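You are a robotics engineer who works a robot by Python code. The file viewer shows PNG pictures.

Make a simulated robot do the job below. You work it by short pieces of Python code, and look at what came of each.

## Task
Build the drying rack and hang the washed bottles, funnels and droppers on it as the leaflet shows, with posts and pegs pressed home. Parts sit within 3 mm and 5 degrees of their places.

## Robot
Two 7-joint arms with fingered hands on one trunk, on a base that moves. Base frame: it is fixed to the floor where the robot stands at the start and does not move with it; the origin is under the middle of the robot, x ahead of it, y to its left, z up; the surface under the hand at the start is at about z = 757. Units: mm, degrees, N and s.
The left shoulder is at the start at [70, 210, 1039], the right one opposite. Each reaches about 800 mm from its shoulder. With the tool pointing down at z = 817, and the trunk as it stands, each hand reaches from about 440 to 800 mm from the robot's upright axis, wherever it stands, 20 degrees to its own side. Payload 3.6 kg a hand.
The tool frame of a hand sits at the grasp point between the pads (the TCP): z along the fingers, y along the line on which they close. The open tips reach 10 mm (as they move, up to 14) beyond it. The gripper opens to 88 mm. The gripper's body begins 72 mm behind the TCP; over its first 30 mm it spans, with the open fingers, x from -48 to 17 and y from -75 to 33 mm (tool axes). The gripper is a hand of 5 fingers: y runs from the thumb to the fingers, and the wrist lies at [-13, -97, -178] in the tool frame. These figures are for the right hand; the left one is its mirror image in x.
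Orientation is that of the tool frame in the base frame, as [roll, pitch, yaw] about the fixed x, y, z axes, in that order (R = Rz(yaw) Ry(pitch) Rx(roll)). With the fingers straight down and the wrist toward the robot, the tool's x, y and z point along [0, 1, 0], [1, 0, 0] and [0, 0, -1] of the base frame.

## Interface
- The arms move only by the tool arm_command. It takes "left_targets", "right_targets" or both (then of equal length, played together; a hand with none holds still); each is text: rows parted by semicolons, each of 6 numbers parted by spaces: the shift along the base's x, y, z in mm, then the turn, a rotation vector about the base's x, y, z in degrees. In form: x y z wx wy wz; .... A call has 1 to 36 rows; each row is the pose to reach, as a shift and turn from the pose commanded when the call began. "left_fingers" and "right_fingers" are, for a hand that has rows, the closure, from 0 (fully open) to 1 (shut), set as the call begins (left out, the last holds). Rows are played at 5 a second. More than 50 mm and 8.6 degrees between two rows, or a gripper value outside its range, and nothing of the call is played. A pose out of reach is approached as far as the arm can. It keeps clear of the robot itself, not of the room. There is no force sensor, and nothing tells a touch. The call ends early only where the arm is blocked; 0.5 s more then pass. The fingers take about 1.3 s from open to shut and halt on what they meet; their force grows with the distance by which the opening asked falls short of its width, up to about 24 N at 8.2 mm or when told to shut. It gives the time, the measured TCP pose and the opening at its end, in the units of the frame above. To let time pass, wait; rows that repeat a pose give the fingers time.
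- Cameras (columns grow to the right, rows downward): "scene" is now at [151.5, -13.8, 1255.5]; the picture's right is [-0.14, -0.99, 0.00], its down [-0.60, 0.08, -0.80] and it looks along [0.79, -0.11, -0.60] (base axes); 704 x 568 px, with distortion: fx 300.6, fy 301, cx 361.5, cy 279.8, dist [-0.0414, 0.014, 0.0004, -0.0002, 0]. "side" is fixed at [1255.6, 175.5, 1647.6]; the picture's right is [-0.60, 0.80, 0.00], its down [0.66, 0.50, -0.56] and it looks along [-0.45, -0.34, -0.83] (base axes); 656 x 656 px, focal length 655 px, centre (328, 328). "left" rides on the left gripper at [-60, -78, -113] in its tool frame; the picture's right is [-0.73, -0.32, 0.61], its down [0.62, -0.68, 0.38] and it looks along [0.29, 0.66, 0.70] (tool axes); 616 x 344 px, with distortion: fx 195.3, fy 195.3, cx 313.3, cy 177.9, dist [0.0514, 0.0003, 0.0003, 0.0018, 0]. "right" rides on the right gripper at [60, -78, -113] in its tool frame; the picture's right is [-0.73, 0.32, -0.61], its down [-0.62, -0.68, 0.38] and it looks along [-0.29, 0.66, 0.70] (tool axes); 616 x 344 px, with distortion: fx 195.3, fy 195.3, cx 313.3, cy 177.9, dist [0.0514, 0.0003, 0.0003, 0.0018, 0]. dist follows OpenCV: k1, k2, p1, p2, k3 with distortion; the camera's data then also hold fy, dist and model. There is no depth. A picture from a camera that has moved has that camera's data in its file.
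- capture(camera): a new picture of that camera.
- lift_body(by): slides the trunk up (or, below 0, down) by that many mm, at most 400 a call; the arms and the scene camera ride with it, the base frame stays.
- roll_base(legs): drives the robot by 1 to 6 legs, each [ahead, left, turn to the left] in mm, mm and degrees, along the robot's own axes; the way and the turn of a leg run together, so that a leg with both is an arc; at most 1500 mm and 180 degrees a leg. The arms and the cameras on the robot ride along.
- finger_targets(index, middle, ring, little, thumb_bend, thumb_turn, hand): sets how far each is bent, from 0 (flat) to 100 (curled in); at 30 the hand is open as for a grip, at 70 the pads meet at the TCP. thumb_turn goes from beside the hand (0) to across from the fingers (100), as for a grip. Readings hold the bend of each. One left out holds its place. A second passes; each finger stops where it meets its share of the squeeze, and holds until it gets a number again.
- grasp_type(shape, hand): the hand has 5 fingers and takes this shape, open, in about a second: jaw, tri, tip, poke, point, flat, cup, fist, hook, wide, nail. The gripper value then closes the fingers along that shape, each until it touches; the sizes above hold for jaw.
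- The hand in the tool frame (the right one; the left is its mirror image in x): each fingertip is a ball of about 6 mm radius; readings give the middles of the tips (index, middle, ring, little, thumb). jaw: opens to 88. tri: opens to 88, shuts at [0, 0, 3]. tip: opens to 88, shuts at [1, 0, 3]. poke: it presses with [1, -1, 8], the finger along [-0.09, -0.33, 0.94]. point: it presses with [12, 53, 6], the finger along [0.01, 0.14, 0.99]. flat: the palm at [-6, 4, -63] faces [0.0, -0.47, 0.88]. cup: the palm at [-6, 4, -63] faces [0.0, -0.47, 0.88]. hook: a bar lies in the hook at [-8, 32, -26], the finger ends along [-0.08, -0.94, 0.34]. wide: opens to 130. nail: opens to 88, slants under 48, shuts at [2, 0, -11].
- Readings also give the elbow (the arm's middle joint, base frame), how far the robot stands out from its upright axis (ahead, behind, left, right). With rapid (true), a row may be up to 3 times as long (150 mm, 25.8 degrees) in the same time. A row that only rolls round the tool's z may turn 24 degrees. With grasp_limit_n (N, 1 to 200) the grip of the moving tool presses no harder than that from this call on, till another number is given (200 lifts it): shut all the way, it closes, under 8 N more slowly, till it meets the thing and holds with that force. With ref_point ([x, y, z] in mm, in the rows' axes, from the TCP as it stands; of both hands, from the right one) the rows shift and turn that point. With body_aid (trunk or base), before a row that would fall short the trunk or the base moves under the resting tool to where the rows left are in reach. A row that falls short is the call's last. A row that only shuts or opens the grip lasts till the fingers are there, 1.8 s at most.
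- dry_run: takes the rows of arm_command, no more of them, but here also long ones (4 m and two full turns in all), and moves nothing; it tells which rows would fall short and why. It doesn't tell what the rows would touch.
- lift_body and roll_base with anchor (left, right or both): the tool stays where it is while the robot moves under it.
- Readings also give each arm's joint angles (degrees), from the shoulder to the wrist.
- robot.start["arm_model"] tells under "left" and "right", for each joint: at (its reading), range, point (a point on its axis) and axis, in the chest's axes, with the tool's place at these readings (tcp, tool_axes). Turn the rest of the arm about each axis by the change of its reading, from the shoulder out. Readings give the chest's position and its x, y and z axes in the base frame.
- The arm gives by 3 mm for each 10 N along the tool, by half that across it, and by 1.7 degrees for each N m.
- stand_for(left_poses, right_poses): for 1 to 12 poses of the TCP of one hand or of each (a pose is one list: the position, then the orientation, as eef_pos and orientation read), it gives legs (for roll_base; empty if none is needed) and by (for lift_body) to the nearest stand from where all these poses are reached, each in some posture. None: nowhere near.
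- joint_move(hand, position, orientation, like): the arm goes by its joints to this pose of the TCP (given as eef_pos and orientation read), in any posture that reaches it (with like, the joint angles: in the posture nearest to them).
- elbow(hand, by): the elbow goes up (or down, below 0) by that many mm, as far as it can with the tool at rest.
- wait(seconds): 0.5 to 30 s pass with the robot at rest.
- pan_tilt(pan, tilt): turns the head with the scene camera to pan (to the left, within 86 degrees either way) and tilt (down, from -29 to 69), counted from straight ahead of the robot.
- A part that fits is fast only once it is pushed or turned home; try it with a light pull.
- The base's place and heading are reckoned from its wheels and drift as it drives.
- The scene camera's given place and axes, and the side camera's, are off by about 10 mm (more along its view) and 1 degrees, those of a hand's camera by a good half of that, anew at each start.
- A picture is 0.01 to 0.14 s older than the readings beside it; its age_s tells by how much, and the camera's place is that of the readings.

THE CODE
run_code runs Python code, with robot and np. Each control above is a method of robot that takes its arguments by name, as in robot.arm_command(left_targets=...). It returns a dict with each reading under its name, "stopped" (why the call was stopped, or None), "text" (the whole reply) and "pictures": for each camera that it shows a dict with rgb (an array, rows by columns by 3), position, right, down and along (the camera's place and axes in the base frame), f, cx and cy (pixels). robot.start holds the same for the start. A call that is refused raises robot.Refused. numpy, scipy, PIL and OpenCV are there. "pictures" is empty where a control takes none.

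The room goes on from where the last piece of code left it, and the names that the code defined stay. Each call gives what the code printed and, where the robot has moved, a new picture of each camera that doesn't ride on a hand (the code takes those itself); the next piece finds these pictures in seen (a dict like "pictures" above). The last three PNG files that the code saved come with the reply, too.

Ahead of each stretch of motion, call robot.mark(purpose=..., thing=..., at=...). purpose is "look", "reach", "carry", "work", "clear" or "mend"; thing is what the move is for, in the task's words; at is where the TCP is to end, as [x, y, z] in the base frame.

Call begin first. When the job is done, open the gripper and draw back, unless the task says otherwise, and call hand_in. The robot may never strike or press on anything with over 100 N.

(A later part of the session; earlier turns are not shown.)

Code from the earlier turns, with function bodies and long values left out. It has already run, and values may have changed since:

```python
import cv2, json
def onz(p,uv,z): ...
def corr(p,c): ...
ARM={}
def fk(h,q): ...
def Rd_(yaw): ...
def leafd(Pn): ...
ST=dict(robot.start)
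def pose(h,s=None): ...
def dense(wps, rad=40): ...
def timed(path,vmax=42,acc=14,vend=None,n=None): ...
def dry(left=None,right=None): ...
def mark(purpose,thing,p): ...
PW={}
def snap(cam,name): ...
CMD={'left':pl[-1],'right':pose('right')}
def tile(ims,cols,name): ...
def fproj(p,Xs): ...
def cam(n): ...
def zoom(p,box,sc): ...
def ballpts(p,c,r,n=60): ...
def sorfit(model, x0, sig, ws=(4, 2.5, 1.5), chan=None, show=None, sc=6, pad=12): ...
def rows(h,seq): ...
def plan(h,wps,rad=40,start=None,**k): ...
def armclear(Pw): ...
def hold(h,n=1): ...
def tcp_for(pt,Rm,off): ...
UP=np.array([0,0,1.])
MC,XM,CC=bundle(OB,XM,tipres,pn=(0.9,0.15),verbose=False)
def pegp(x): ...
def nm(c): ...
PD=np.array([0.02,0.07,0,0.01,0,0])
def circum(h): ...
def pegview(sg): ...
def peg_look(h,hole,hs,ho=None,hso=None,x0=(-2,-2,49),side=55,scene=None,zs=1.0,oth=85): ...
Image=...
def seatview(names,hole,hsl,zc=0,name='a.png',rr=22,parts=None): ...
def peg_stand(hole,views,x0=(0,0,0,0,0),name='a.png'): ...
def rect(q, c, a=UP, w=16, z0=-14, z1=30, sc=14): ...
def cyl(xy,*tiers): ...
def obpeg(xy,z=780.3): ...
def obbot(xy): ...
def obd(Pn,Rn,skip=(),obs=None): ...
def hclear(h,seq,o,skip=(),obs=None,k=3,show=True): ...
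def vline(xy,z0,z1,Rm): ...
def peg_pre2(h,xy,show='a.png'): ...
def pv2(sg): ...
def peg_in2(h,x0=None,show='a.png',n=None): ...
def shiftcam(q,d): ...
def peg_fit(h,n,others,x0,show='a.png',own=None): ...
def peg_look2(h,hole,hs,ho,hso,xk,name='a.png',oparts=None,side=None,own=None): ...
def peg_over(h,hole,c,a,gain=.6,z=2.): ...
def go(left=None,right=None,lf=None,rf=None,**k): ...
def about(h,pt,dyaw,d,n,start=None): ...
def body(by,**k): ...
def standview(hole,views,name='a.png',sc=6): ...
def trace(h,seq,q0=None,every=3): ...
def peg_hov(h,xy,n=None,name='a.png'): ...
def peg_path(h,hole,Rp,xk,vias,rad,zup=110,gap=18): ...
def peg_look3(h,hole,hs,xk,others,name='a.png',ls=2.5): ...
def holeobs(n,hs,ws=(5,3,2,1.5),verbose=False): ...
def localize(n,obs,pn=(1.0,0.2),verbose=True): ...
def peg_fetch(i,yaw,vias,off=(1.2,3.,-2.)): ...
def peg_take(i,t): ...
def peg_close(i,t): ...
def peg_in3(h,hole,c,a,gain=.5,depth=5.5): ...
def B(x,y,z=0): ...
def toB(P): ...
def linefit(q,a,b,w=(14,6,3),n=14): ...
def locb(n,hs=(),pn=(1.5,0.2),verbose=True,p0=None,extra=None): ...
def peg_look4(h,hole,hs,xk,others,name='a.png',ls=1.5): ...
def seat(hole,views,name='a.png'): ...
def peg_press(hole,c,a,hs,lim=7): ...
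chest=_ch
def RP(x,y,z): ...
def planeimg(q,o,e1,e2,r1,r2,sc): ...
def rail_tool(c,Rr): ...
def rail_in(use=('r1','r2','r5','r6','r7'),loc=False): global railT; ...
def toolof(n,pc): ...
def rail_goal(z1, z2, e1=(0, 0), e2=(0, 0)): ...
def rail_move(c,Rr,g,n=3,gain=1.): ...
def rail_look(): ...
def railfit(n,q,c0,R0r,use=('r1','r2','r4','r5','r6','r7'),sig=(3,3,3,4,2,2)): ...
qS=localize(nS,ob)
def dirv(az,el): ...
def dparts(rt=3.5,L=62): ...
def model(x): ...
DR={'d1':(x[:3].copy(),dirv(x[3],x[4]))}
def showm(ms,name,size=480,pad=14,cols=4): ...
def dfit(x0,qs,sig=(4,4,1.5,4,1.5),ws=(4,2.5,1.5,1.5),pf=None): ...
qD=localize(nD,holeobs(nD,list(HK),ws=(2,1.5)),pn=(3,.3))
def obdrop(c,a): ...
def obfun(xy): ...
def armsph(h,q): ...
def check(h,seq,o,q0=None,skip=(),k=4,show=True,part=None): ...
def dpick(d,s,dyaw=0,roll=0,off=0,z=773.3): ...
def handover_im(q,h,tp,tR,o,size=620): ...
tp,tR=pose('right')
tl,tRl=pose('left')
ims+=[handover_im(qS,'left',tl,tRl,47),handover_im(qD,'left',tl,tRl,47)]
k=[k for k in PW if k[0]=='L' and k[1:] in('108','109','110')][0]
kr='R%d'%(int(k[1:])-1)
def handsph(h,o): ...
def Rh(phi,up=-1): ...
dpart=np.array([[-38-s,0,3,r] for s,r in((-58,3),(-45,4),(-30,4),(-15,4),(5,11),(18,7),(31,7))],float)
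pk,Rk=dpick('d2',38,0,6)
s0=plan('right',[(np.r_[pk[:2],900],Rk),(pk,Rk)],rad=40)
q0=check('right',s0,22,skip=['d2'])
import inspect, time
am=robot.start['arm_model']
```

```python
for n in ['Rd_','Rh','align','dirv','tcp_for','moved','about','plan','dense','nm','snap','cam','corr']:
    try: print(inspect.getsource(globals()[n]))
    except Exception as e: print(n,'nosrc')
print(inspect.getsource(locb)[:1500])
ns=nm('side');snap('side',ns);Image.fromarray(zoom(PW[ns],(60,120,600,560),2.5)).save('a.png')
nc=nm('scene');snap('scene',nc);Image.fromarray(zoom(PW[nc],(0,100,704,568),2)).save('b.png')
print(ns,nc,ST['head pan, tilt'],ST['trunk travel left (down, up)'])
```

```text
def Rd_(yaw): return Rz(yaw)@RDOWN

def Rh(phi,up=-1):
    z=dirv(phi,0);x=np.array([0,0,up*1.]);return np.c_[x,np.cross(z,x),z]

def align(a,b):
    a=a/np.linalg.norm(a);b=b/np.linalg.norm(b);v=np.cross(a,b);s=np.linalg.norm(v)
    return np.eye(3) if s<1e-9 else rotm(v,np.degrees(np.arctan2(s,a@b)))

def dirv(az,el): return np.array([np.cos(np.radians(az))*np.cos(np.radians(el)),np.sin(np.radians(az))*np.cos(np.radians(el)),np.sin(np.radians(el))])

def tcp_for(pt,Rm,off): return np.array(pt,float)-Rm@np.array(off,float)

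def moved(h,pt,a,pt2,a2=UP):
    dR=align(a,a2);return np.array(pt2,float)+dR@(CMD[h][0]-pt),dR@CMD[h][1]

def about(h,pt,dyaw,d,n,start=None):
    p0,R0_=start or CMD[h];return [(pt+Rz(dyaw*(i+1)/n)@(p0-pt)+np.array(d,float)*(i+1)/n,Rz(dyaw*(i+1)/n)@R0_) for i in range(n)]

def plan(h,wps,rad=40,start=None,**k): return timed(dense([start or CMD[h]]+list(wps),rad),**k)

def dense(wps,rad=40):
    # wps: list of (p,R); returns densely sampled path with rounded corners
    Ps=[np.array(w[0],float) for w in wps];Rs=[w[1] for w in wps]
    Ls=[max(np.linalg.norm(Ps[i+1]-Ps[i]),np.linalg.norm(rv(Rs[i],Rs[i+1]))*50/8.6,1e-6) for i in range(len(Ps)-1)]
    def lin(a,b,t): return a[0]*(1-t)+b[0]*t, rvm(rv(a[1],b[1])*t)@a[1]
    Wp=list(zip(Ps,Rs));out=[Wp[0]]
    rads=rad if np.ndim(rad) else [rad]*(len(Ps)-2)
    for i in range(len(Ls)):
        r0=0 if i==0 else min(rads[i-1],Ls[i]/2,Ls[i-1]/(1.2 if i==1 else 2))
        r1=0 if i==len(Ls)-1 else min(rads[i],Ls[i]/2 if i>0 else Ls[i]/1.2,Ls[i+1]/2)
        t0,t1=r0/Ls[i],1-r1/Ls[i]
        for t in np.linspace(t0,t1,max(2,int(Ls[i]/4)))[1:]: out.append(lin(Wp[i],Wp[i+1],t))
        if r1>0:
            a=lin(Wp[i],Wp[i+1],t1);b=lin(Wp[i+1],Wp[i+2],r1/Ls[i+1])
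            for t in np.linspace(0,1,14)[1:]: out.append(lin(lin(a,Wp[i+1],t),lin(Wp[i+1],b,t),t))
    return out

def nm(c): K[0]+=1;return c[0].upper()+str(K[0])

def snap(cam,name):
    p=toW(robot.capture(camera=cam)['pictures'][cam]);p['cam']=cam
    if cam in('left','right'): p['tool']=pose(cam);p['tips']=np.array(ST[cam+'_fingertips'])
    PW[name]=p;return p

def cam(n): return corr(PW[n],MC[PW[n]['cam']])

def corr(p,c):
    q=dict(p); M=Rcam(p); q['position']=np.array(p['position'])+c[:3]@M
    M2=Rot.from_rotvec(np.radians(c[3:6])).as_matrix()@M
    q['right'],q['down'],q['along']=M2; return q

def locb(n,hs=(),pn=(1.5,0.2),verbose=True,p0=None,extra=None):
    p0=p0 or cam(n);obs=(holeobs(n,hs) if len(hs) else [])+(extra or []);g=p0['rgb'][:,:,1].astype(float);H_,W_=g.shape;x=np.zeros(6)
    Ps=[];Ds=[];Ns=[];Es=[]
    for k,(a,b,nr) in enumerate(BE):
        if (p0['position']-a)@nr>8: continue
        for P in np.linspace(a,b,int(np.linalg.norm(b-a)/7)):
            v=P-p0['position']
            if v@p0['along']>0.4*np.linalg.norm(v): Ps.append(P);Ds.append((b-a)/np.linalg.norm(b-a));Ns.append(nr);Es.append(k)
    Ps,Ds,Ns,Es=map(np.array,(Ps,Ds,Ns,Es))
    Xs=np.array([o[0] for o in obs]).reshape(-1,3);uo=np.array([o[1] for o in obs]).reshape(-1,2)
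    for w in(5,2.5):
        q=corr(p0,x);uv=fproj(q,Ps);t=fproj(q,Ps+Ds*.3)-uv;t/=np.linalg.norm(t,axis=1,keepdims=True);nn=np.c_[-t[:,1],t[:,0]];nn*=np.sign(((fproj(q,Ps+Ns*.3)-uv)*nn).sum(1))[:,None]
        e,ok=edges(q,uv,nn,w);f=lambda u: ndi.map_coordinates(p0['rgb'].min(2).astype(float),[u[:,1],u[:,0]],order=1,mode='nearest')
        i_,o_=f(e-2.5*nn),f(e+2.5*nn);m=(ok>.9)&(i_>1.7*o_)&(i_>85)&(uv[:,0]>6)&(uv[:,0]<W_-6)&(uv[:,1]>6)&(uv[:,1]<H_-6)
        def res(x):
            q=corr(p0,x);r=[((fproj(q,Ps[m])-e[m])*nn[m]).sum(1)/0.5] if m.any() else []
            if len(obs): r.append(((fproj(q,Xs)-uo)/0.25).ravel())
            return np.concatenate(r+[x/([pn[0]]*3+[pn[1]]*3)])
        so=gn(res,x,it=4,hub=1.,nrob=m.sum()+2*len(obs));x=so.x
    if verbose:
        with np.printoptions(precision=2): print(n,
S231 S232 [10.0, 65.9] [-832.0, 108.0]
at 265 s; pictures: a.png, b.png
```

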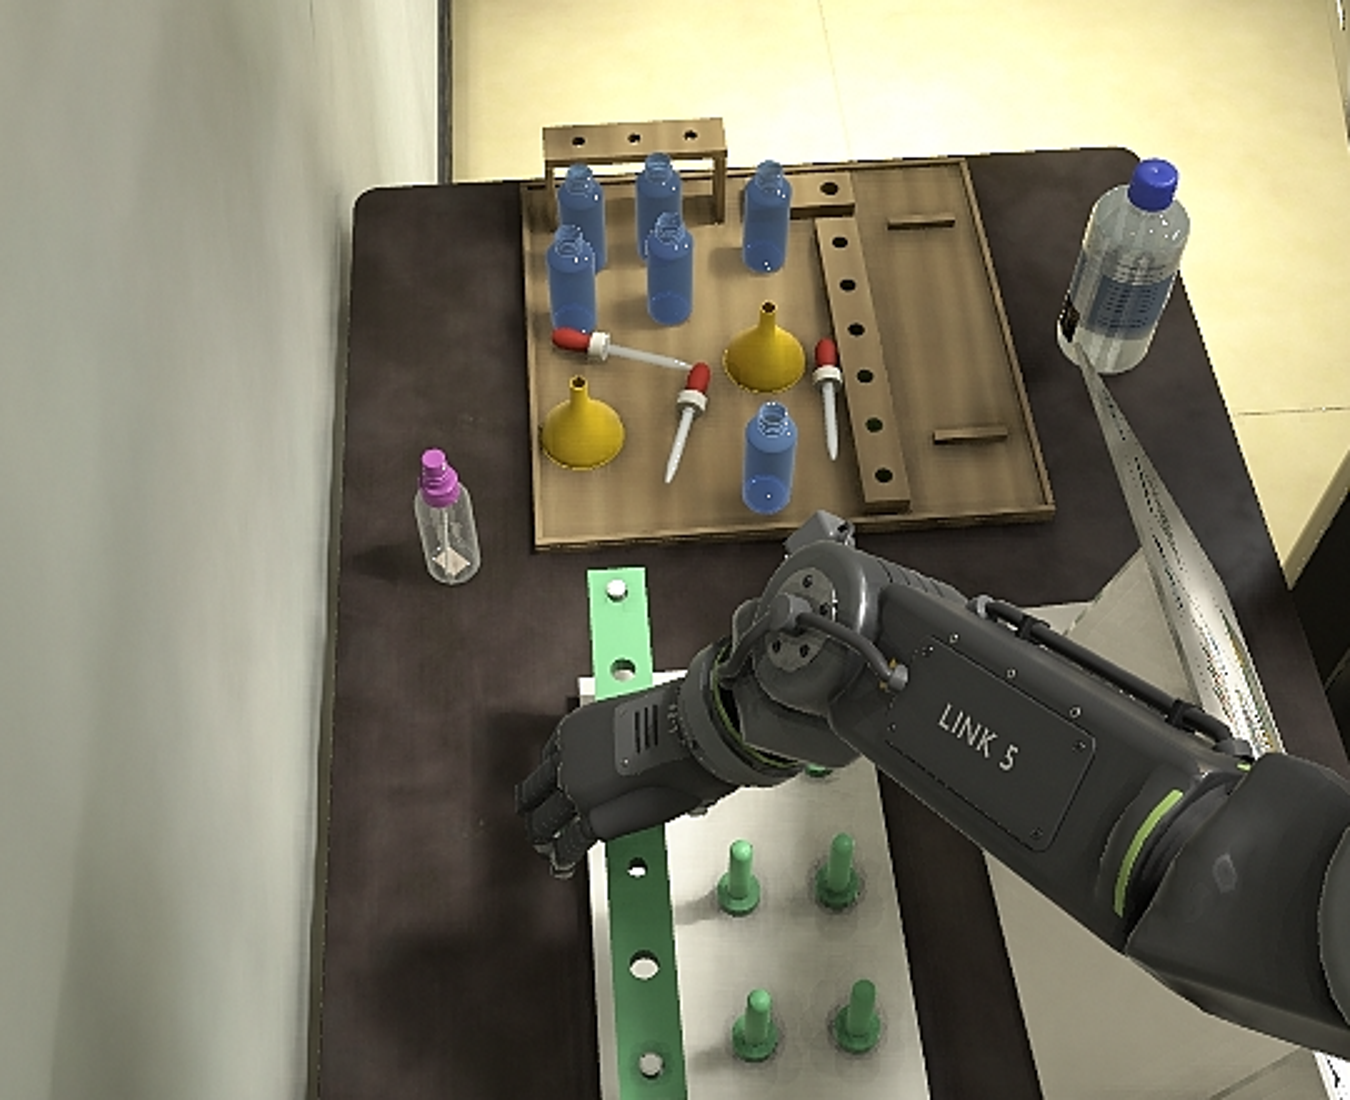

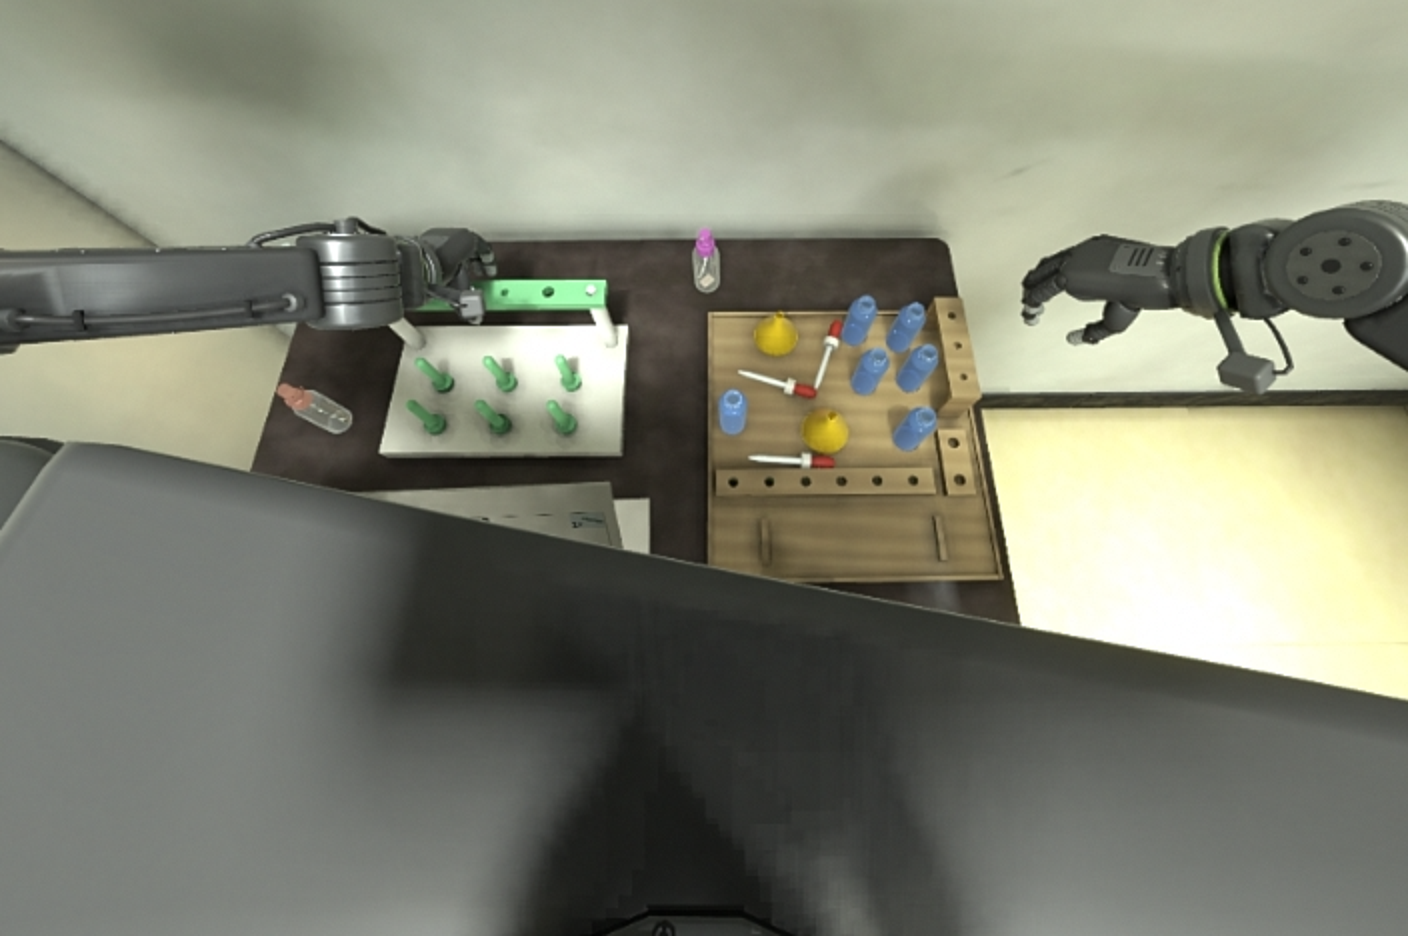

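```python
Hc=np.array([640,480,1000.])
pl,Rl=CMD['left'];pr,Rr=CMD['right']
for gap in (120,80,50,30,10):
    L=[(pl+[0,0,90],Rl),(Hc+[0,gap/2+60,0],Rh(-90,-1)),(Hc+[0,gap/2,0],Rh(-90,-1))]
    R_=[(pr,Rr),(Hc-[0,gap/2+60,0],Rh(90,1)),(Hc-[0,gap/2,0],Rh(90,1))]
    print(gap,end=' ');dry(L,R_)
print(robot.dry_run(left_targets=rows('left',L),right_targets=rows('right',R_)))
```

```text
120 DRY: every row is in reach
80 DRY: every row is in reach
50 DRY: every row is in reach
30 DRY: every row is in reach
10 DRY: every row is in reach
{'stopped': None, 'text': 'every row is in reach\nleft fingertips at the last pose, as now bent (base frame): [[802.0, -193.0, 1002.0], [803.0, -193.0, 988.0], [806.0, -191.0, 974.0], [815.0, -186.0, 961.0], [763.0, -146.0, 997.0]]\nright fingertips at the last pose, as now bent (base frame): [[792.0, -188.0, 1005.0], [792.0, -188.0, 991.0], [790.0, -191.0, 977.0], [783.0, -198.0, 964.0], [766.0, -159.0, 1000.0]]', 'every row is in reach': '', 'left fingertips at the last pose, as now bent (base frame)': [[802.0, -193.0, 1002.0], [803.0, -193.0, 988.0], [806.0, -191.0, 974.0], [815.0, -186.0, 961.0], [763.0, -146.0, 997.0]], 'right fingertips at the last pose, as now bent (base frame)': [[792.0, -188.0, 1005.0], [792.0, -188.0, 991.0], [790.0, -191.0, 977.0], [783.0, -198.0, 964.0], [766.0, -159.0, 1000.0]], 'pictures': {}}
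at 265 s; pictures: scene, side
```

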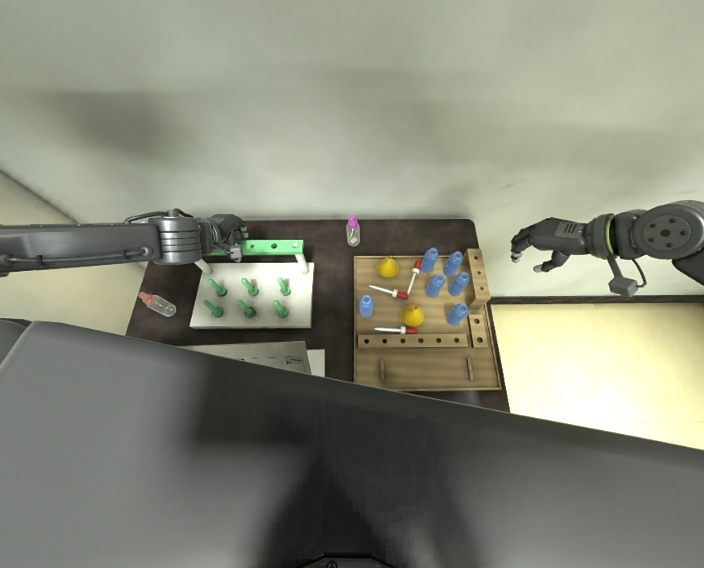

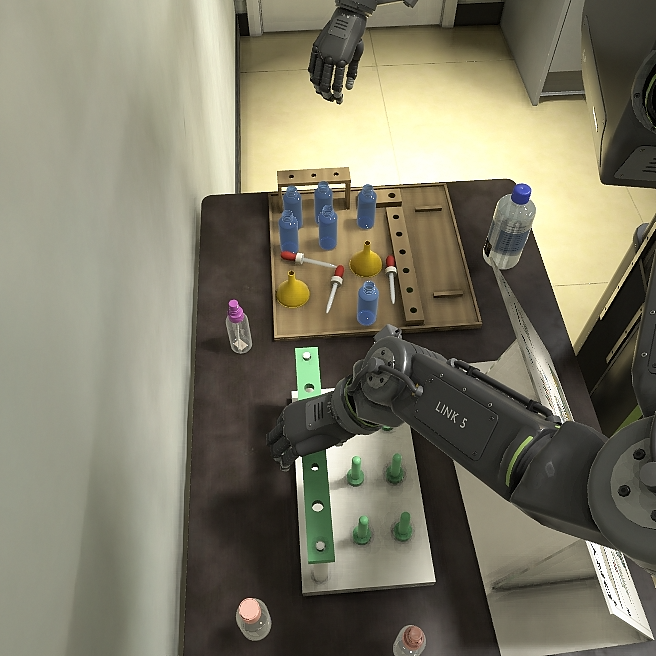

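```python
for gap in (-40,-100,-200):
    L=[(pl+[0,0,90],Rl),(Hc+[0,gap/2+160,0],Rh(-90,-1)),(Hc+[0,gap/2,0],Rh(-90,-1))]
    R_=[(pr,Rr),(Hc-[0,gap/2+160,0],Rh(90,1)),(Hc-[0,gap/2,0],Rh(90,1))]
    print(gap,end=' ');dry(L,R_)
from scipy.optimize import least_squares
def fkw(h,q):
    c,Rc=chest();p,Rm,P,AX=fk(h,q);return Rc@p+c,Rc@Rm,P@Rc.T+c
pp,Rp=dpick('d2',38,0,6)
seq=plan('right',[(pp+[0,0,130],Rp),(pp,Rp)])
qp=check('right',seq,22,skip=('d2',))
qpu=check('right',vline(pp,pp[2],900,Rp),7,q0=qp,skip=('d2',))
seq=plan('left',[(pl+[0,0,100],Rl),(np.r_[XM['D1'][:2],1000],Rd_(-10))])
ql=check('left',seq,20)
for h in('left','right'): print(ARM[h]['lo'],ARM[h]['hi'])
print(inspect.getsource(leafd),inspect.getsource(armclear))
```

```text
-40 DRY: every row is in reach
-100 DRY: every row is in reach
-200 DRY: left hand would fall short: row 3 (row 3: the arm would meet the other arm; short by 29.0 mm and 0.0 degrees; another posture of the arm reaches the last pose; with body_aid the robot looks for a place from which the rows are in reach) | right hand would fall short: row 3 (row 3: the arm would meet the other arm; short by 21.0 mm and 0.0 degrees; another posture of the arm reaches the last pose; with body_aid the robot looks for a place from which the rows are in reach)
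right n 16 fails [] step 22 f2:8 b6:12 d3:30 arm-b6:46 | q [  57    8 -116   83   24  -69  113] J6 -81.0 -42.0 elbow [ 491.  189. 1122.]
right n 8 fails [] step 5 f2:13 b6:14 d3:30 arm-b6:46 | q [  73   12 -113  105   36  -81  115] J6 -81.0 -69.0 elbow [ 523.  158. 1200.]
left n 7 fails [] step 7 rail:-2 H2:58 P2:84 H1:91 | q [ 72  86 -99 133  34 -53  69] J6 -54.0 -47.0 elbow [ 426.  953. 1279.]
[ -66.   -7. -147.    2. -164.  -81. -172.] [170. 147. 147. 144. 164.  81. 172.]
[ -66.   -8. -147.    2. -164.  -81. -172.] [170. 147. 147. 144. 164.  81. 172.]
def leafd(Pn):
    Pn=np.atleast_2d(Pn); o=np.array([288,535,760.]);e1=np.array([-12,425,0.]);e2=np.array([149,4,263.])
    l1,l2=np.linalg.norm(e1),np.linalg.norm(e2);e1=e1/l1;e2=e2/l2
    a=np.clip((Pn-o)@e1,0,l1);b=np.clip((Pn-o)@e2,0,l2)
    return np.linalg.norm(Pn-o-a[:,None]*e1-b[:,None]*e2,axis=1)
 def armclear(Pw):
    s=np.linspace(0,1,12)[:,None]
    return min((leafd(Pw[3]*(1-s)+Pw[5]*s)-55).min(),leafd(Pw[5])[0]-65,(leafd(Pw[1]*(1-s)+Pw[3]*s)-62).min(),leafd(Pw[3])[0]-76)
at 265 s; pictures: scene, side
```

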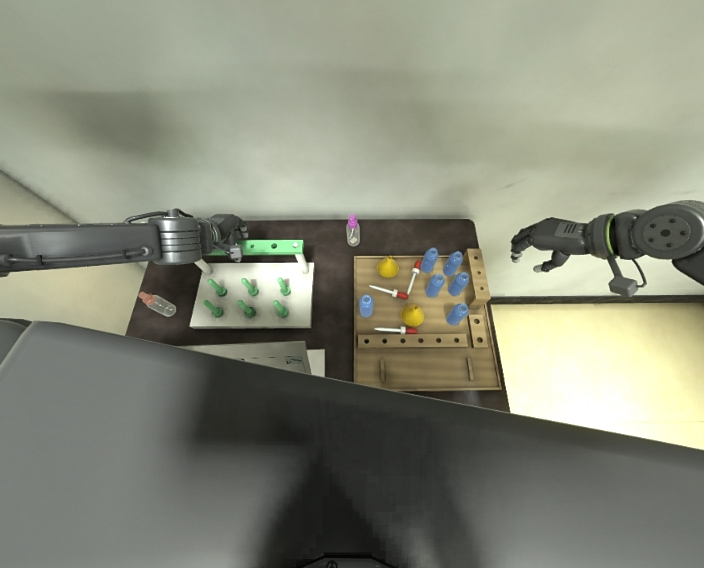

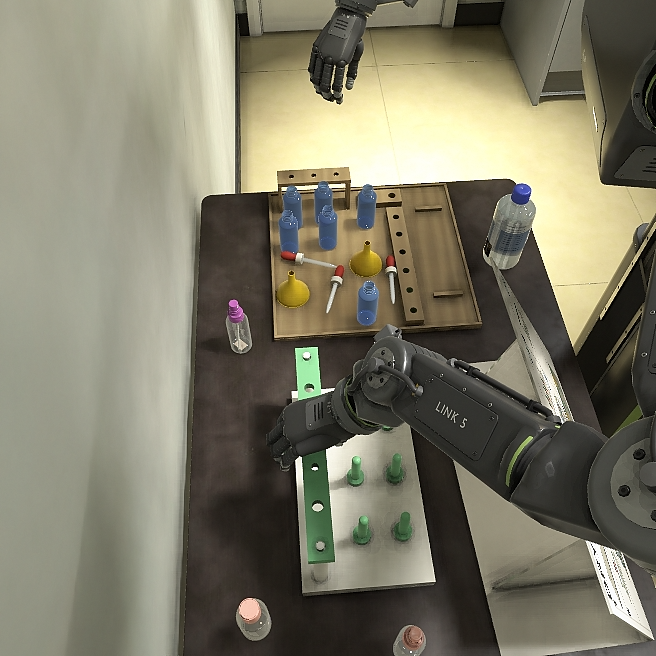

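```python
def barrier(h,q,m=14):
    A=ARM[h];return np.r_[np.clip(q-(A['hi']-m),0,None),np.clip(A['lo']+m-q,0,None)]
def hhclear(pr,Rr,orr,pl,Rl,ol):
    A=handsph('right',orr);B_=handsph('left',ol);PA=pr+A[:,:3]@Rr.T;PB=pl+B_[:,:3]@Rl.T
    D=np.linalg.norm(PA[:,None]-PB[None],axis=2)-A[:,3][:,None]-B_[:,3][None]
    return D
def hosolve(cR,aR,cL,aL,qR0,qL0,x0,oR=7,oL=30,wq=np.array([1.3,1.3,1,1,.7,.8,.6])):
    def res(x):
        qR,qL=x[:7],x[7:];pr,Rr,Pr=fkw('right',qR);pl,Rl,Pl=fkw('left',qL)
        r=[(pr+Rr@cR-pl-Rl@cL)*1.0,(Rr@aR-Rl@aL)*200,(qR-qR0)*wq*0.05,(qL-qL0)*wq*0.05,barrier('right',qR)*.7,barrier('left',qL)*.7]
        D=hhclear(pr,Rr,oR,pl,Rl,oL)
        r.append(np.clip(25-np.r_[D[-5:].min(),D[:,-5:].min(),D[-28:].min(),D[:,-28:].min()],0,None)*.5)
        for h,p,Rm,q in(('right',pr,Rr,qR),('left',pl,Rl,qL)):
            S=handsph(h,10);T=armsph(h,q);d=obd(np.r_[p+S[:,:3]@Rm.T,T[:,:3]],np.r_[S[:,3],T[:,3]])[0][0];r.append([max(0,35-d)*.5])
        c=chest()[0]
        r.append(np.clip([430-Pr[5][0],430-Pl[5][0],Pr[3][1]-230,720-Pl[3][1]],0,None)*.1)
        return np.concatenate(r)
    so=least_squares(res,x0,diff_step=1e-3,max_nfev=40);x=so.x
    pr,Rr,Pr=fkw('right',x[:7]);pl,Rl,Pl=fkw('left',x[7:])
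    return so.cost,x,(pr,Rr),(pl,Rl)
def azel(v): return np.degrees([np.arctan2(v[1],v[0]),np.arcsin(np.clip(v[2]/np.linalg.norm(v),-1,1))]).round()
t0=time.time()
qR0=np.array([75,30,-105,108,45,-72,90.]);qL0=np.array([72,80,-99,130,34,-53,69.])
SOL=[]
for x0 in ([75,50,-105,110,60,-50,0,72,70,-99,120,34,-53,69],[75,70,-75,110,90,-40,-60,72,70,-99,120,34,-53,69],[75,50,-105,110,-30,-50,0,72,70,-99,120,34,-53,69],[60,60,-75,110,120,-60,-120,72,70,-99,120,34,-53,69]):
    c,x,R_,L=hosolve(np.array([-38,0,3.]),np.array([-1.,0,0]),np.array([1.7,-.8,20]),np.array([0,0,-1.]),qR0,qL0,np.array(x0,float));SOL.append((c,x,R_,L))
    print('%.1f'%c,x.round(),'R',R_[0].round(),'z',azel(R_[1][:,2]),'y',azel(R_[1][:,1]),'bulb',azel(-R_[1][:,0]),'L y',azel(L[1][:,1]),'%.0fs'%(time.time()-t0))
```

```text
17.3 [  78.   13. -122.  131.  -54.  -20.  101.   88.   79. -113.  131.  125.  -68.   31.] R [ 403.  600. 1062.] z [ 85. -44.] y [113.  43.] bulb [ 9. 15.] L y [-63. -49.] 7s
7.0 [  75.    9. -122.  123.    1.  -58.   11.   72.   69.  -96.  130.   73.  -52.   72.] R [554. 530. 960.] z [  4. -36.] y [105. -14.] bulb [32. 50.] L y [-17. -28.] 11s
7.0 [  75.    8. -123.  123.    0.  -57.   11.   72.   69.  -96.  130.   72.  -51.   72.] R [555. 531. 957.] z [  4. -36.] y [105. -14.] bulb [32. 51.] L y [-17. -28.] 17s
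7.1 [  77.   12. -122.  129.    7.  -62.    7.   72.   66.  -96.  130.   75.  -48.   73.] R [540. 500. 966.] z [ -0. -38.] y [104. -18.] bulb [34. 46.] L y [-21. -29.] 24s
at 265 s; pictures: none, as the robot has not moved
```

```python
print(ST['right_opening'],ST['right_fingertips']);print(ST['left_opening'],ST['left_fingertips'])
def hosolve(cR,aR,cL,aL,qR0,qL0,x0,oR=7,oL=30,Hp=None,wH=.1,j2=25,wq=np.array([1.3,1.3,1,1,.7,.8,.6]),m=16):
    def res(x):
        qR,qL=x[:7],x[7:];pr,Rr,Pr=fkw('right',qR);pl,Rl,Pl=fkw('left',qL)
        r=[(pr+Rr@cR-pl-Rl@cL)*1.0,(Rr@aR-Rl@aL)*200,(qR-qR0)*wq*0.05,(qL-qL0)*wq*0.05,barrier('right',qR,m)*.7,barrier('left',qL,m)*.7,[max(0,j2-qR[1])*.4]]
        if Hp is not None: r.append((pr+Rr@cR-Hp)*wH)
        D=hhclear(pr,Rr,oR,pl,Rl,oL)
        r.append(np.clip(25-np.r_[D[-5:].min(),D[:,-5:].min(),D[-28:].min(),D[:,-28:].min()],0,None)*.5)
        for h,p,Rm,q in(('right',pr,Rr,qR),('left',pl,Rl,qL)):
            S=handsph(h,10);T=armsph(h,q);d=obd(np.r_[p+S[:,:3]@Rm.T,T[:,:3]],np.r_[S[:,3],T[:,3]])[0][0];r.append([max(0,45-d)*.5])
        return np.concatenate(r)
    so=least_squares(res,x0,diff_step=1e-3,max_nfev=40);x=so.x
    pr,Rr,Pr=fkw('right',x[:7]);pl,Rl,Pl=fkw('left',x[7:])
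    print('%.1f'%so.cost,x.round().astype(int),'R',pr.round(),'z',azel(Rr[:,2]),'y',azel(Rr[:,1]),'axis',azel(Rr@aR),'L y',azel(Rl[:,1]),'z',azel(Rl[:,2]),'hh %.0f'%hhclear(pr,Rr,oR,pl,Rl,oL).min(),'elb',Pr[3].round(),Pl[3].round())
    return so.cost,x,(pr,Rr),(pl,Rl)
x0=SOL[1][1];SOL2=[]
for Hp in ([620,500,960],[620,520,1000],[640,470,940],[600,480,1020]):
    SOL2.append(hosolve(np.array([-38,0,3.]),np.array([-1.,0,0]),np.array([1.7,-.8,20]),np.array([0,0,-1.]),qR0,qL0,x0,Hp=np.array(Hp)))
```

```text
26.6 [[4.7, 19.1, 3.5], [-9.1, 19.6, 2.7], [-23.0, 20.2, 0.0], [-35.5, 21.6, -10.6], [-0.1, -20.3, 1.6]]
47.4 [[-4.6, 28.8, 3.9], [9.2, 29.6, 2.7], [22.8, 29.4, -0.1], [36.1, 31.8, -11.2], [0.1, -32.2, 3.1]]
8.6 [  68   24 -119  117  -10  -37   -2   70   60  -98  124   58  -43   77] R [600. 484. 932.] z [ 12. -30.] y [110. -14.] axis [43. 56.] L y [-20. -17.] z [-137.  -56.] hh 6 elb [ 486.  102. 1176.] [ 531.  882. 1234.]
8.3 [  70   24 -115  120   -7  -35   -2   74   64  -94  128   66  -50   70] R [601. 505. 970.] z [ 16. -30.] y [112. -10.] axis [38. 59.] L y [-21. -17.] z [-142.  -59.] hh 6 elb [ 492.  103. 1188.] [ 521.  895. 1253.]
9.3 [  68   24 -121  114  -13  -41   -1   68   54  -98  118   55  -40   79] R [621. 454. 913.] z [  5. -27.] y [105. -20.] axis [47. 55.] L y [-20. -16.] z [-133.  -55.] hh 6 elb [ 486.  101. 1177.] [ 548.  858. 1218.]
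8.4 [  78   25 -122  129   -8  -46    6   74   60  -93  128   69  -49   67] R [585. 471. 986.] z [  9. -30.] y [106. -13.] axis [36. 57.] L y [-29. -16.] z [-144.  -57.] hh 5 elb [ 501.   94. 1223.] [ 537.  879. 1250.]
at 265 s; pictures: none, as the robot has not moved
```

```python
def Rzy(z,yaz):
    z=z/np.linalg.norm(z);h=dirv(yaz,0);y=h+UP*(-(h@z)/z[2]);y/=np.linalg.norm(y);return np.c_[np.cross(y,z),y,z]
def Rxz(x,zaz):
    x=x/np.linalg.norm(x);h=dirv(zaz,0);z=h+UP*(-(h@x)/x[2]);z/=np.linalg.norm(z);return np.c_[x,np.cross(z,x),z]
aH=dirv(40,58);cH=np.array([618,505,975.])   # collar face, axis to the bulb
RrH=Rxz(-aH,15);prH=tcp_for(cH,RrH,[-38,0,3])
RlH=Rzy(-aH,-21);plH=tcp_for(cH,RlH,[1.7,-.8,20])
print(prH,plH,hhclear(prH,RrH,7,plH,RlH,30).min(),hhclear(prH,RrH,24,plH,RlH,14).min())
pl,Rl=CMD['left']
sR1=plan('right',[(pp+[0,-40,150],Rd_(0)),(pp+[0,0,60],Rp)])
q=check('right',sR1,22)
q=check('right',vline(pp,pp[2]+60,pp[2],Rp),22,q0=q,skip=('d2',))
sR2=plan('right',[(pp+[0,0,95],Rp),(prH,RrH)],start=(pp,Rp),rad=45)
trace('right',sR2,q0=q,every=2);qRH=check('right',sR2,7,q0=q,skip=('d2',),part=dpart)
sL1=plan('left',[(pl+[0,0,90],Rl),(plH+aH*70,RlH)])
q=check('left',sL1,40,skip=('rail',));q=check('left',[(plH+aH*s,RlH) for s in (50,25,0)],30,q0=q)
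hov=(np.r_[XM['D1'][:2],1005],Rd_(-10))
sL2=plan('left',[(plH+[15,30,40],RlH),hov],start=(plH,RlH));q=check('left',sL2,14,q0=q);q=check('left',vline(hov[0],1005,928,hov[1]),14,q0=q)
dry(right=sR1[::2]+[(pp+[0,0,30],Rp),(pp,Rp)]+sR2)
dry(left=sL1+[(plH,RlH)]+sL2+[(hov[0]-[0,0,77],hov[1])])
qs_=corr(cam(ns),PD);MS=[]
for d in DR:
    c,a=DR[d];x,m=dfit(np.r_[c,azel(a)[0],0],[qs_],sig=(4,4,.3,4,.5));MS+=m;print(d,c,azel(a))
showm(MS,'a.png',400)
```

```text
[600.1 491.4 944.3] [626.5 510.  992.5] 5.575718697022385 9.461738332486771
right n 13 fails [] step 20 b6:22 f2:30 d2:47 b5:66 | q [  53   14 -100   95   20  -81  102] J6 -81.0 -41.0 elbow [ 472.  159. 1111.]
right n 8 fails [] step 2 f2:8 b6:12 d3:30 arm-b6:46 | q [  48   11 -103   83   16  -72  103] J6 -81.0 -72.0 elbow [ 460.  179. 1089.]
[630. 415. 786.] True [  49.   12. -103.   85.   16.  -74.  103.] [ 462.  175. 1092.] 103
[630. 416. 844.] True [  56.   14. -103.   96.   22.  -81.  104.] [ 481.  158. 1123.] 95
[627. 422. 878.] True [  69.   11. -115.  103.   25.  -81.  107.] [ 516.  166. 1176.] 82
[624. 430. 885.] True [  71.    9. -120.  106.   19.  -81.  102.] [ 523.  174. 1187.] 67
[621. 437. 892.] True [  74.    7. -125.  109.   13.  -80.   97.] [ 530.  183. 1199.] 59
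[618. 444. 899.] True [  77.    5. -130.  111.    7.  -78.   92.] [ 536.  191. 1213.] 58
[615. 452. 906.] True [  80.    3. -135.  113.    1.  -76.   87.] [ 541.  200. 1227.] 62
[613. 459. 913.] True [  84.    1. -140.  115.   -5.  -74.   83.] [ 546.  210. 1244.] 71
[610. 467. 921.] True [  87.   -2. -144.  116.  -11.  -70.   78.] [ 550.  220. 1261.] 82
[607. 474. 928.] True [  90.   -3. -147.  117.  -18.  -66.   72.] [ 552.  224. 1276.] 93
[604. 482. 935.] True [  91.   -1. -147.  117.  -24.  -59.   63.] [ 551.  212. 1282.] 105
[601. 489. 942.] True [  93.    1. -147.  117.  -29.  -52.   55.] [ 551.  205. 1291.] 115
[600. 491. 944.] True [  94.    1. -147.  117.  -31.  -48.   52.] [ 550.  203. 1296.] 119
right n 25 fails [] step 11 part-d3:5 b6:14 f2:18 part-f1:19 | q [  94    1 -147  117  -31  -48   52] J6 -81.0 -48.0 elbow [ 550.  203. 1296.]
left n 10 fails [] step 11 H2:55 P2:87 H1:88 G2:91 | q [ 79  66 -92 125  76 -51  63] J6 -54.0 -47.0 elbow [ 518.  900. 1269.]
left n 3 fails [] step 6 rail:81 P1:84 b6:146 spray:148 | q [ 71  61 -96 126  60 -46  74] J6 -49.0 -46.0 elbow [ 529.  885. 1241.]
left n 9 fails [] step 8 rail:85 P1:86 H2:145 wall:145 | q [ 73  86 -99 134  35 -53  68] J6 -53.0 -47.0 elbow [ 424.  954. 1280.]
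left n 8 fails [] step 2 rail:11 H2:75 P1:76 H1:85 | q [  65   79 -105  125   19  -47   80] J6 -53.0 -47.0 elbow [ 450.  941. 1256.]
DRY: every row is in reach
DRY: every row is in reach
fit [520.61 364.13 773.69 -93.89  -0.14] +- [0.15 0.4  0.3  0.25 0.49] med res 0.22 inl 0.87
d1 [520.9 365.  773.7] [-94.   0.]
fit [ 617.6   378.4   773.68 -107.78   -0.18] +- [0.15 0.38 0.3  0.24 0.49] med res 0.29 inl 0.89
d2 [618.  379.2 773.7] [-108.    0.]
fit [680.4  315.39 773.81 -20.15   0.  ] +- [0.25 0.32 0.3  0.5  0.5 ] med res 0.31 inl 0.85
d3 [675.  319.4 773.8] [-20.   0.]
at 265 s; pictures: scene, side, a.png
```

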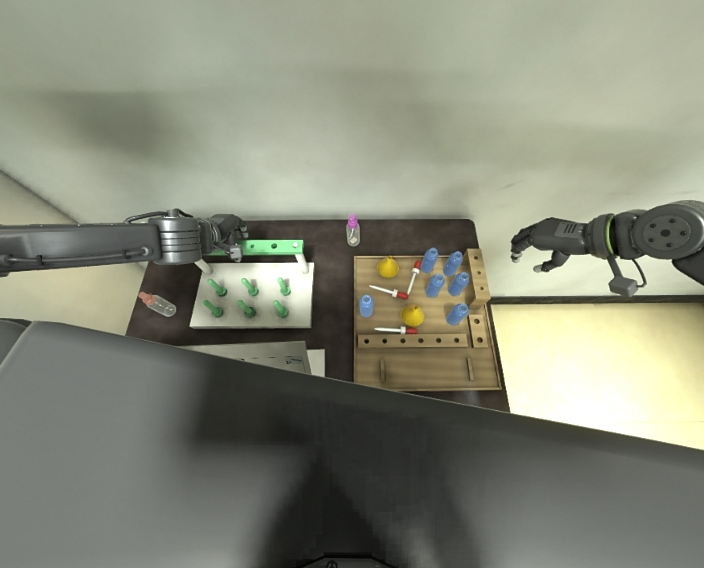

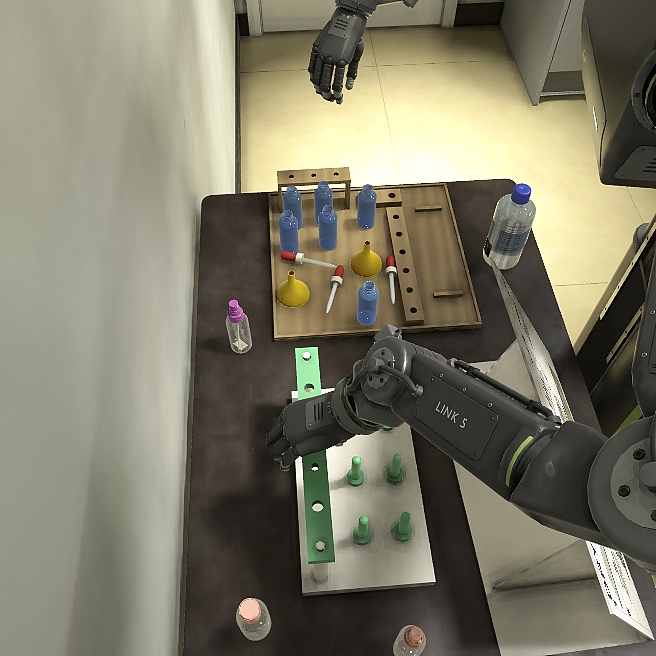

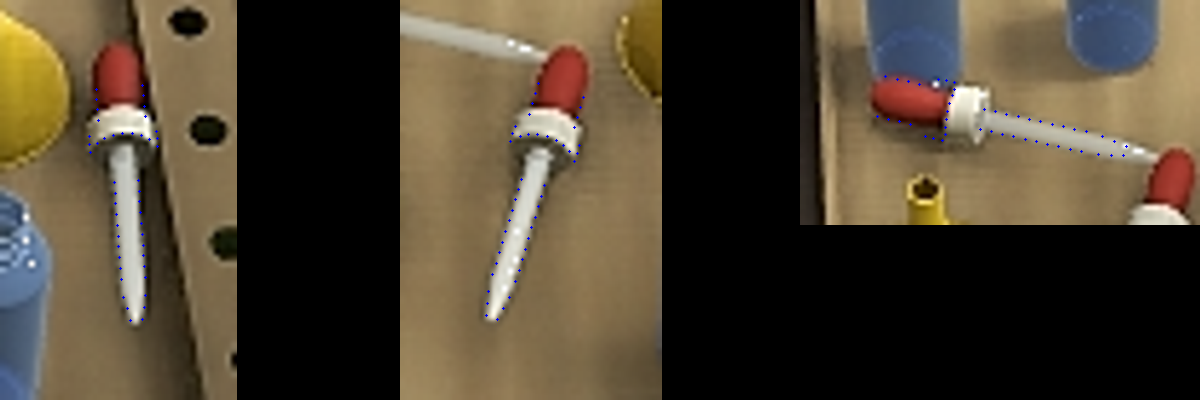

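```python
DR['d2']=(np.array([617.8,378.8,773.7]),dirv(-107.7,0))
pp,Rp=dpick('d2',38,0,6)
sR1=plan('right',[(pp+[0,-45,140],Rd_(5)),(pp+[0,0,45],Rp)],rad=60)
pl,Rl=CMD['left']
sL=timed(dense([CMD['left'],(pl+[0,0,70],Rl),(pl+[0,0,100],Rl)]),n=len(sR1))
check('right',sR1,24);check('left',sL,47)
mark('reach','dropper',pp)
go(left=sL,right=sR1,rf=0.75)
n1=nm('right');snap('right',n1);Image.fromarray(zoom(PW[n1],(0,0,616,344),2.5)).save('a.png')
print(ST['right_fingertips'])
```

```text
right n 13 fails [] step 21 b6:17 f2:20 d2:33 d3:57 | q [ 45  14 -92  92  14 -81  96] J6 -81.0 -41.0 elbow [ 446.  163. 1082.]
left n 13 fails [] step 3 rail:7 H2:48 H1:84 G2:85 | q [ 73  89 -98 133  35 -55  73] J6 -55.0 -47.0 elbow [ 410.  958. 1285.]
left [ 675.7  724.3 1007.5] err [ 0.5  1.6 -0.8] [ 0.  -0.1  0.1] open 48.2 q [ 71  90 -96 134  35 -55  74] elbow [ 409  958 1284] leaf 153
right [629.2 415.9 820.7] err [-0.5  1.  -0.6] [-0.2  0.1  0.3] open 22.1 q [ 48  14 -97  93  16 -81  99] elbow [ 458  160 1094] leaf 95
t 268.7 chest z 1296.0 stopped None
[[4.7, 16.4, 3.0], [-8.2, 17.0, 2.7], [-23.6, 18.4, 0.1], [-35.5, 19.1, -10.5], [-0.1, -18.0, 1.9]]
at 269 s; pictures: scene, side, a.png
```

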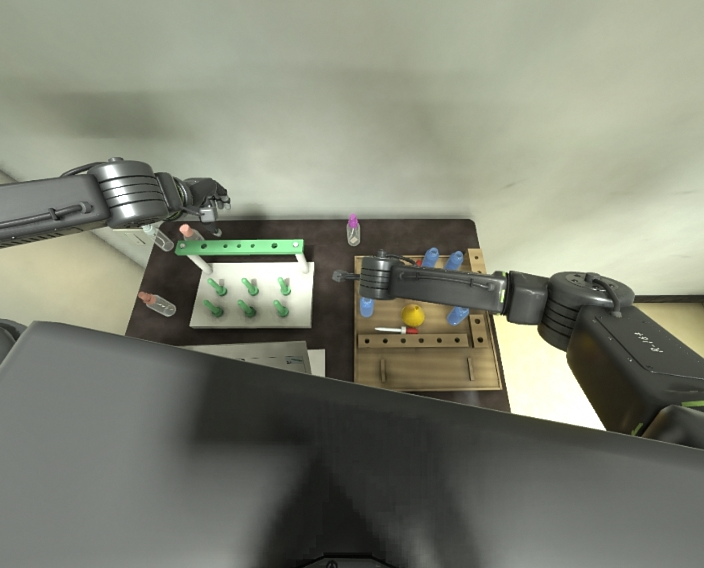

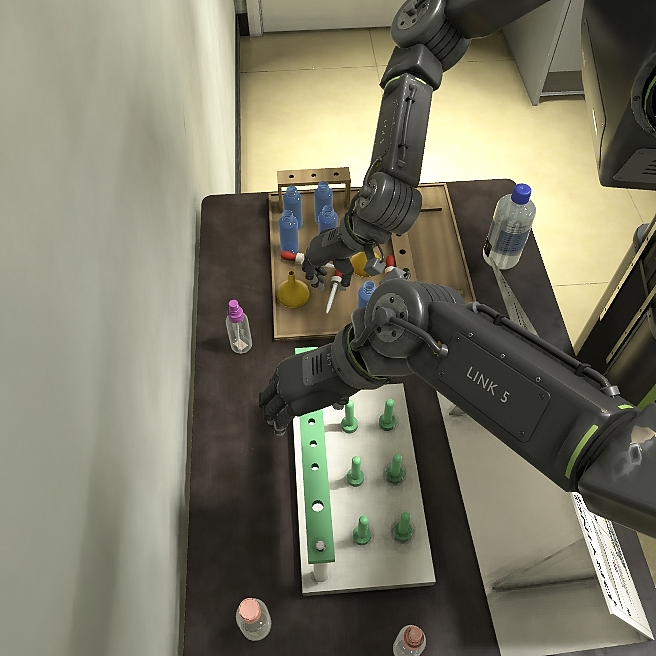

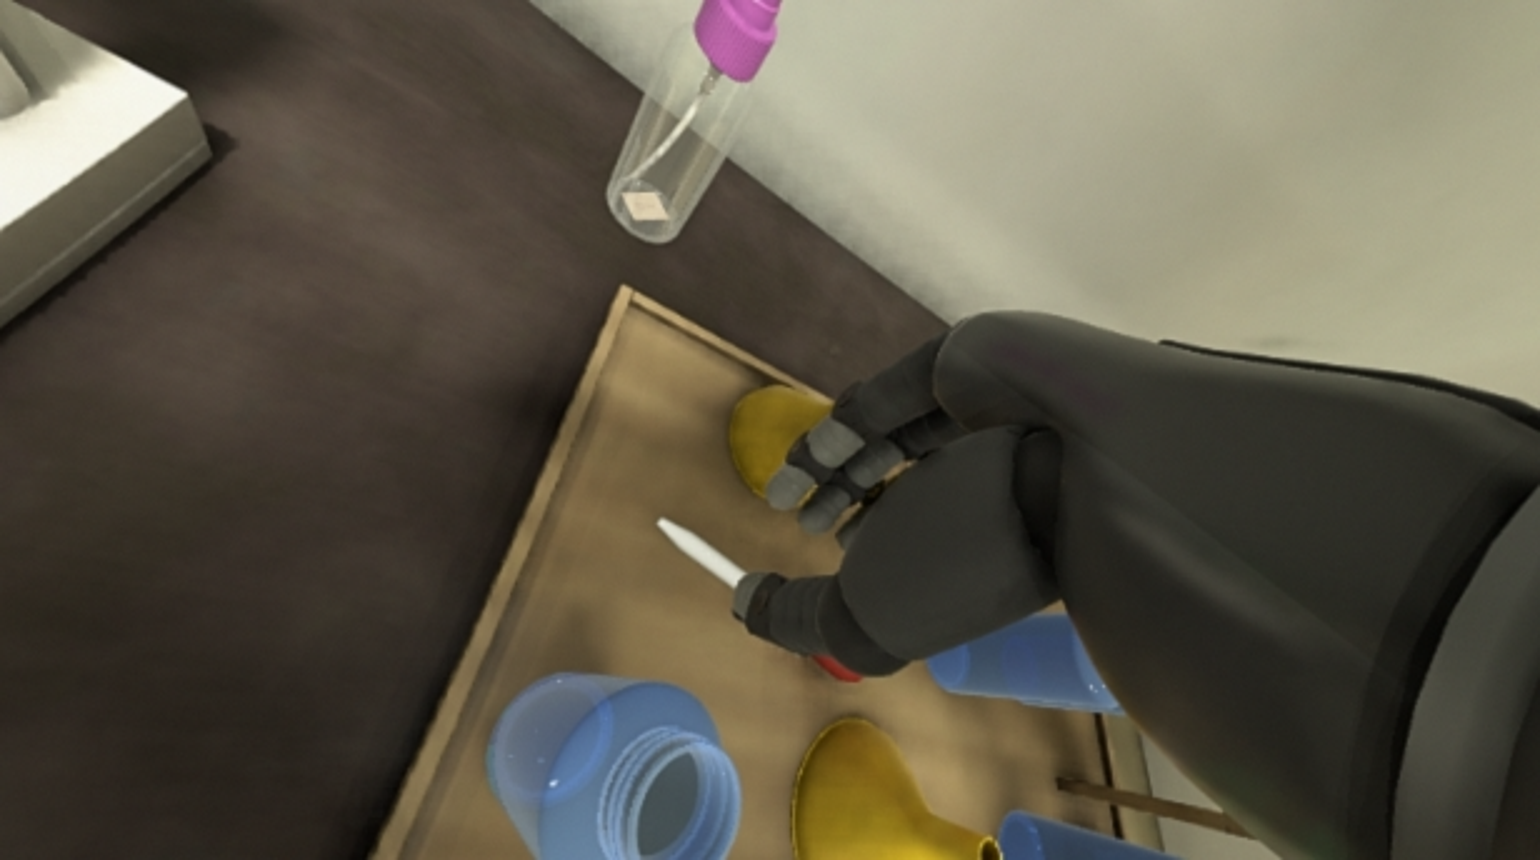

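```python
q=cam(n1);c,a=DR['d2']
print('tip',onz(q,[[661/2.5-.5,522/2.5-.5]],773.6),'model',c-62*a)
print('t2',onz(q,[[625/2.5-.5,286/2.5-.5]],771.3),XM['t2'])
def tubefit(q,c,a,s0=-50,s1=-30,L=62):
    n_=np.cross(UP,a)
    def model(x): return [(q,c+n_*x[0]+a*x[1],a,[('s',s0,3.5,s1,3.5,8),('s',-L+1.5,1.7,-L+10,3.2,4)])]
    x,_=sorfit(model,[0,0],[4,.3]);return x,model(x),n_
x,m,n_=tubefit(q,c,a,-49,-33)
print(x,n_)
def bmodel(x,q=q): return [(q,np.array([x[0],x[1],763.7]),UP,[('s',8,x[2],70,x[2],10),('c',x[3],x[4],0,345,24)])]
xb,_=sorfit(bmodel,[571.6,446.6,16,91.3,10],[4,4,1,2,2])
showm(m+bmodel(xb),'a.png',700)
```

```text
tip [[637.7 436.6 773.6]] model [636.7 437.9 773.7]
t2 [[725.1 476.7 771.3]] [724.7 478.2 771.3]
fit [1.39 0.28] +- [0.07 0.27] med res 0.25 inl 1.00
[1.4 0.3] [ 1.  -0.3  0. ]
fit [572.07 446.57  16.13  91.33   9.52] +- [0.31 0.93 0.35 1.79 0.21] med res 0.21 inl 0.84
at 269 s; pictures: a.png
```

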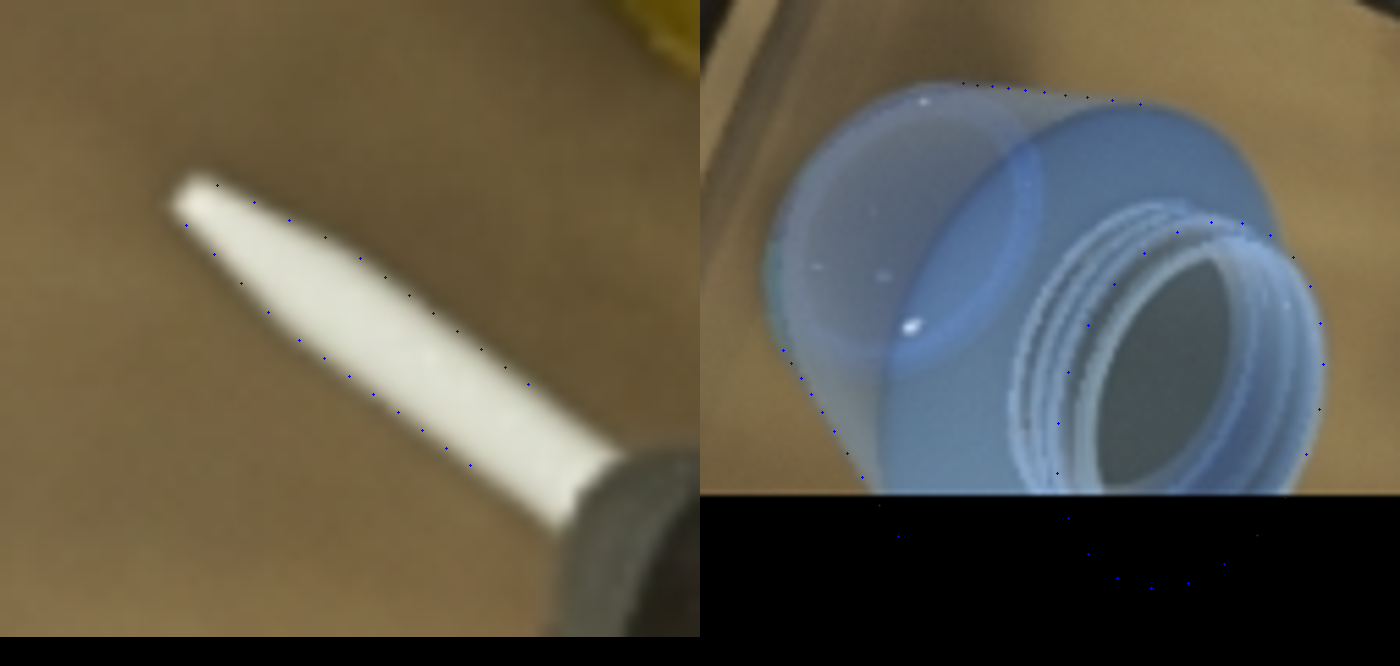

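```python
DR['d2']=(c+n_*1.0,a)
pp,Rp=dpick('d2',38,0,6,off=.7)
tg=pp-[-.5,.8,-.6]
s=plan('right',[(tg,Rp)],vmax=20,acc=10)
check('right',s,22,skip=('d2',))
go(right=s)
e=pose('right')[0]-pp;print('err',e)
assert np.abs(e).max()<2.5
go(right=hold('right',1),rf=1.0,grasp_limit_n=6)
print(ST['right_fingertips'])
n1=nm('right');snap('right',n1);ns=nm('side');snap('side',ns)
tile([zoom(PW[n1],(200,100,420,300),4),zoom(PW[ns],(270,220,390,340),6.5)],2,'a.png')
```

```text
right n 5 fails [] step 3 f2:7 b6:14 d3:29 arm-b6:46 | q [ 45  12 -99  84  14 -74 100] J6 -80.0 -74.0 elbow [ 452.  176. 1079.]
right [631.5 414.4 777.1] err [-0.3  0.8  0.3] [-0.2 -0.   0.3] open 22.1 q [ 45  12 -98  84  13 -74  99] elbow [ 450  175 1076] leaf 107
t 270.2 chest z 1296.0 stopped None
err [0.2 0.  0.9]
right [631.1 414.7 776.7] err [-0.7  1.1 -0.1] [-0.2  0.1  0.4] open 1.2 q [ 45  12 -98  84  13 -74  99] elbow [ 452  175 1075] leaf 107
t 271.9 chest z 1296.0 stopped None
[[5.3, 7.2, 4.4], [-8.6, 4.3, 2.9], [-22.9, 2.0, 1.3], [-35.7, 1.9, -10.3], [0.8, -9.3, 2.9]]
at 273 s; pictures: scene, side, a.png
```

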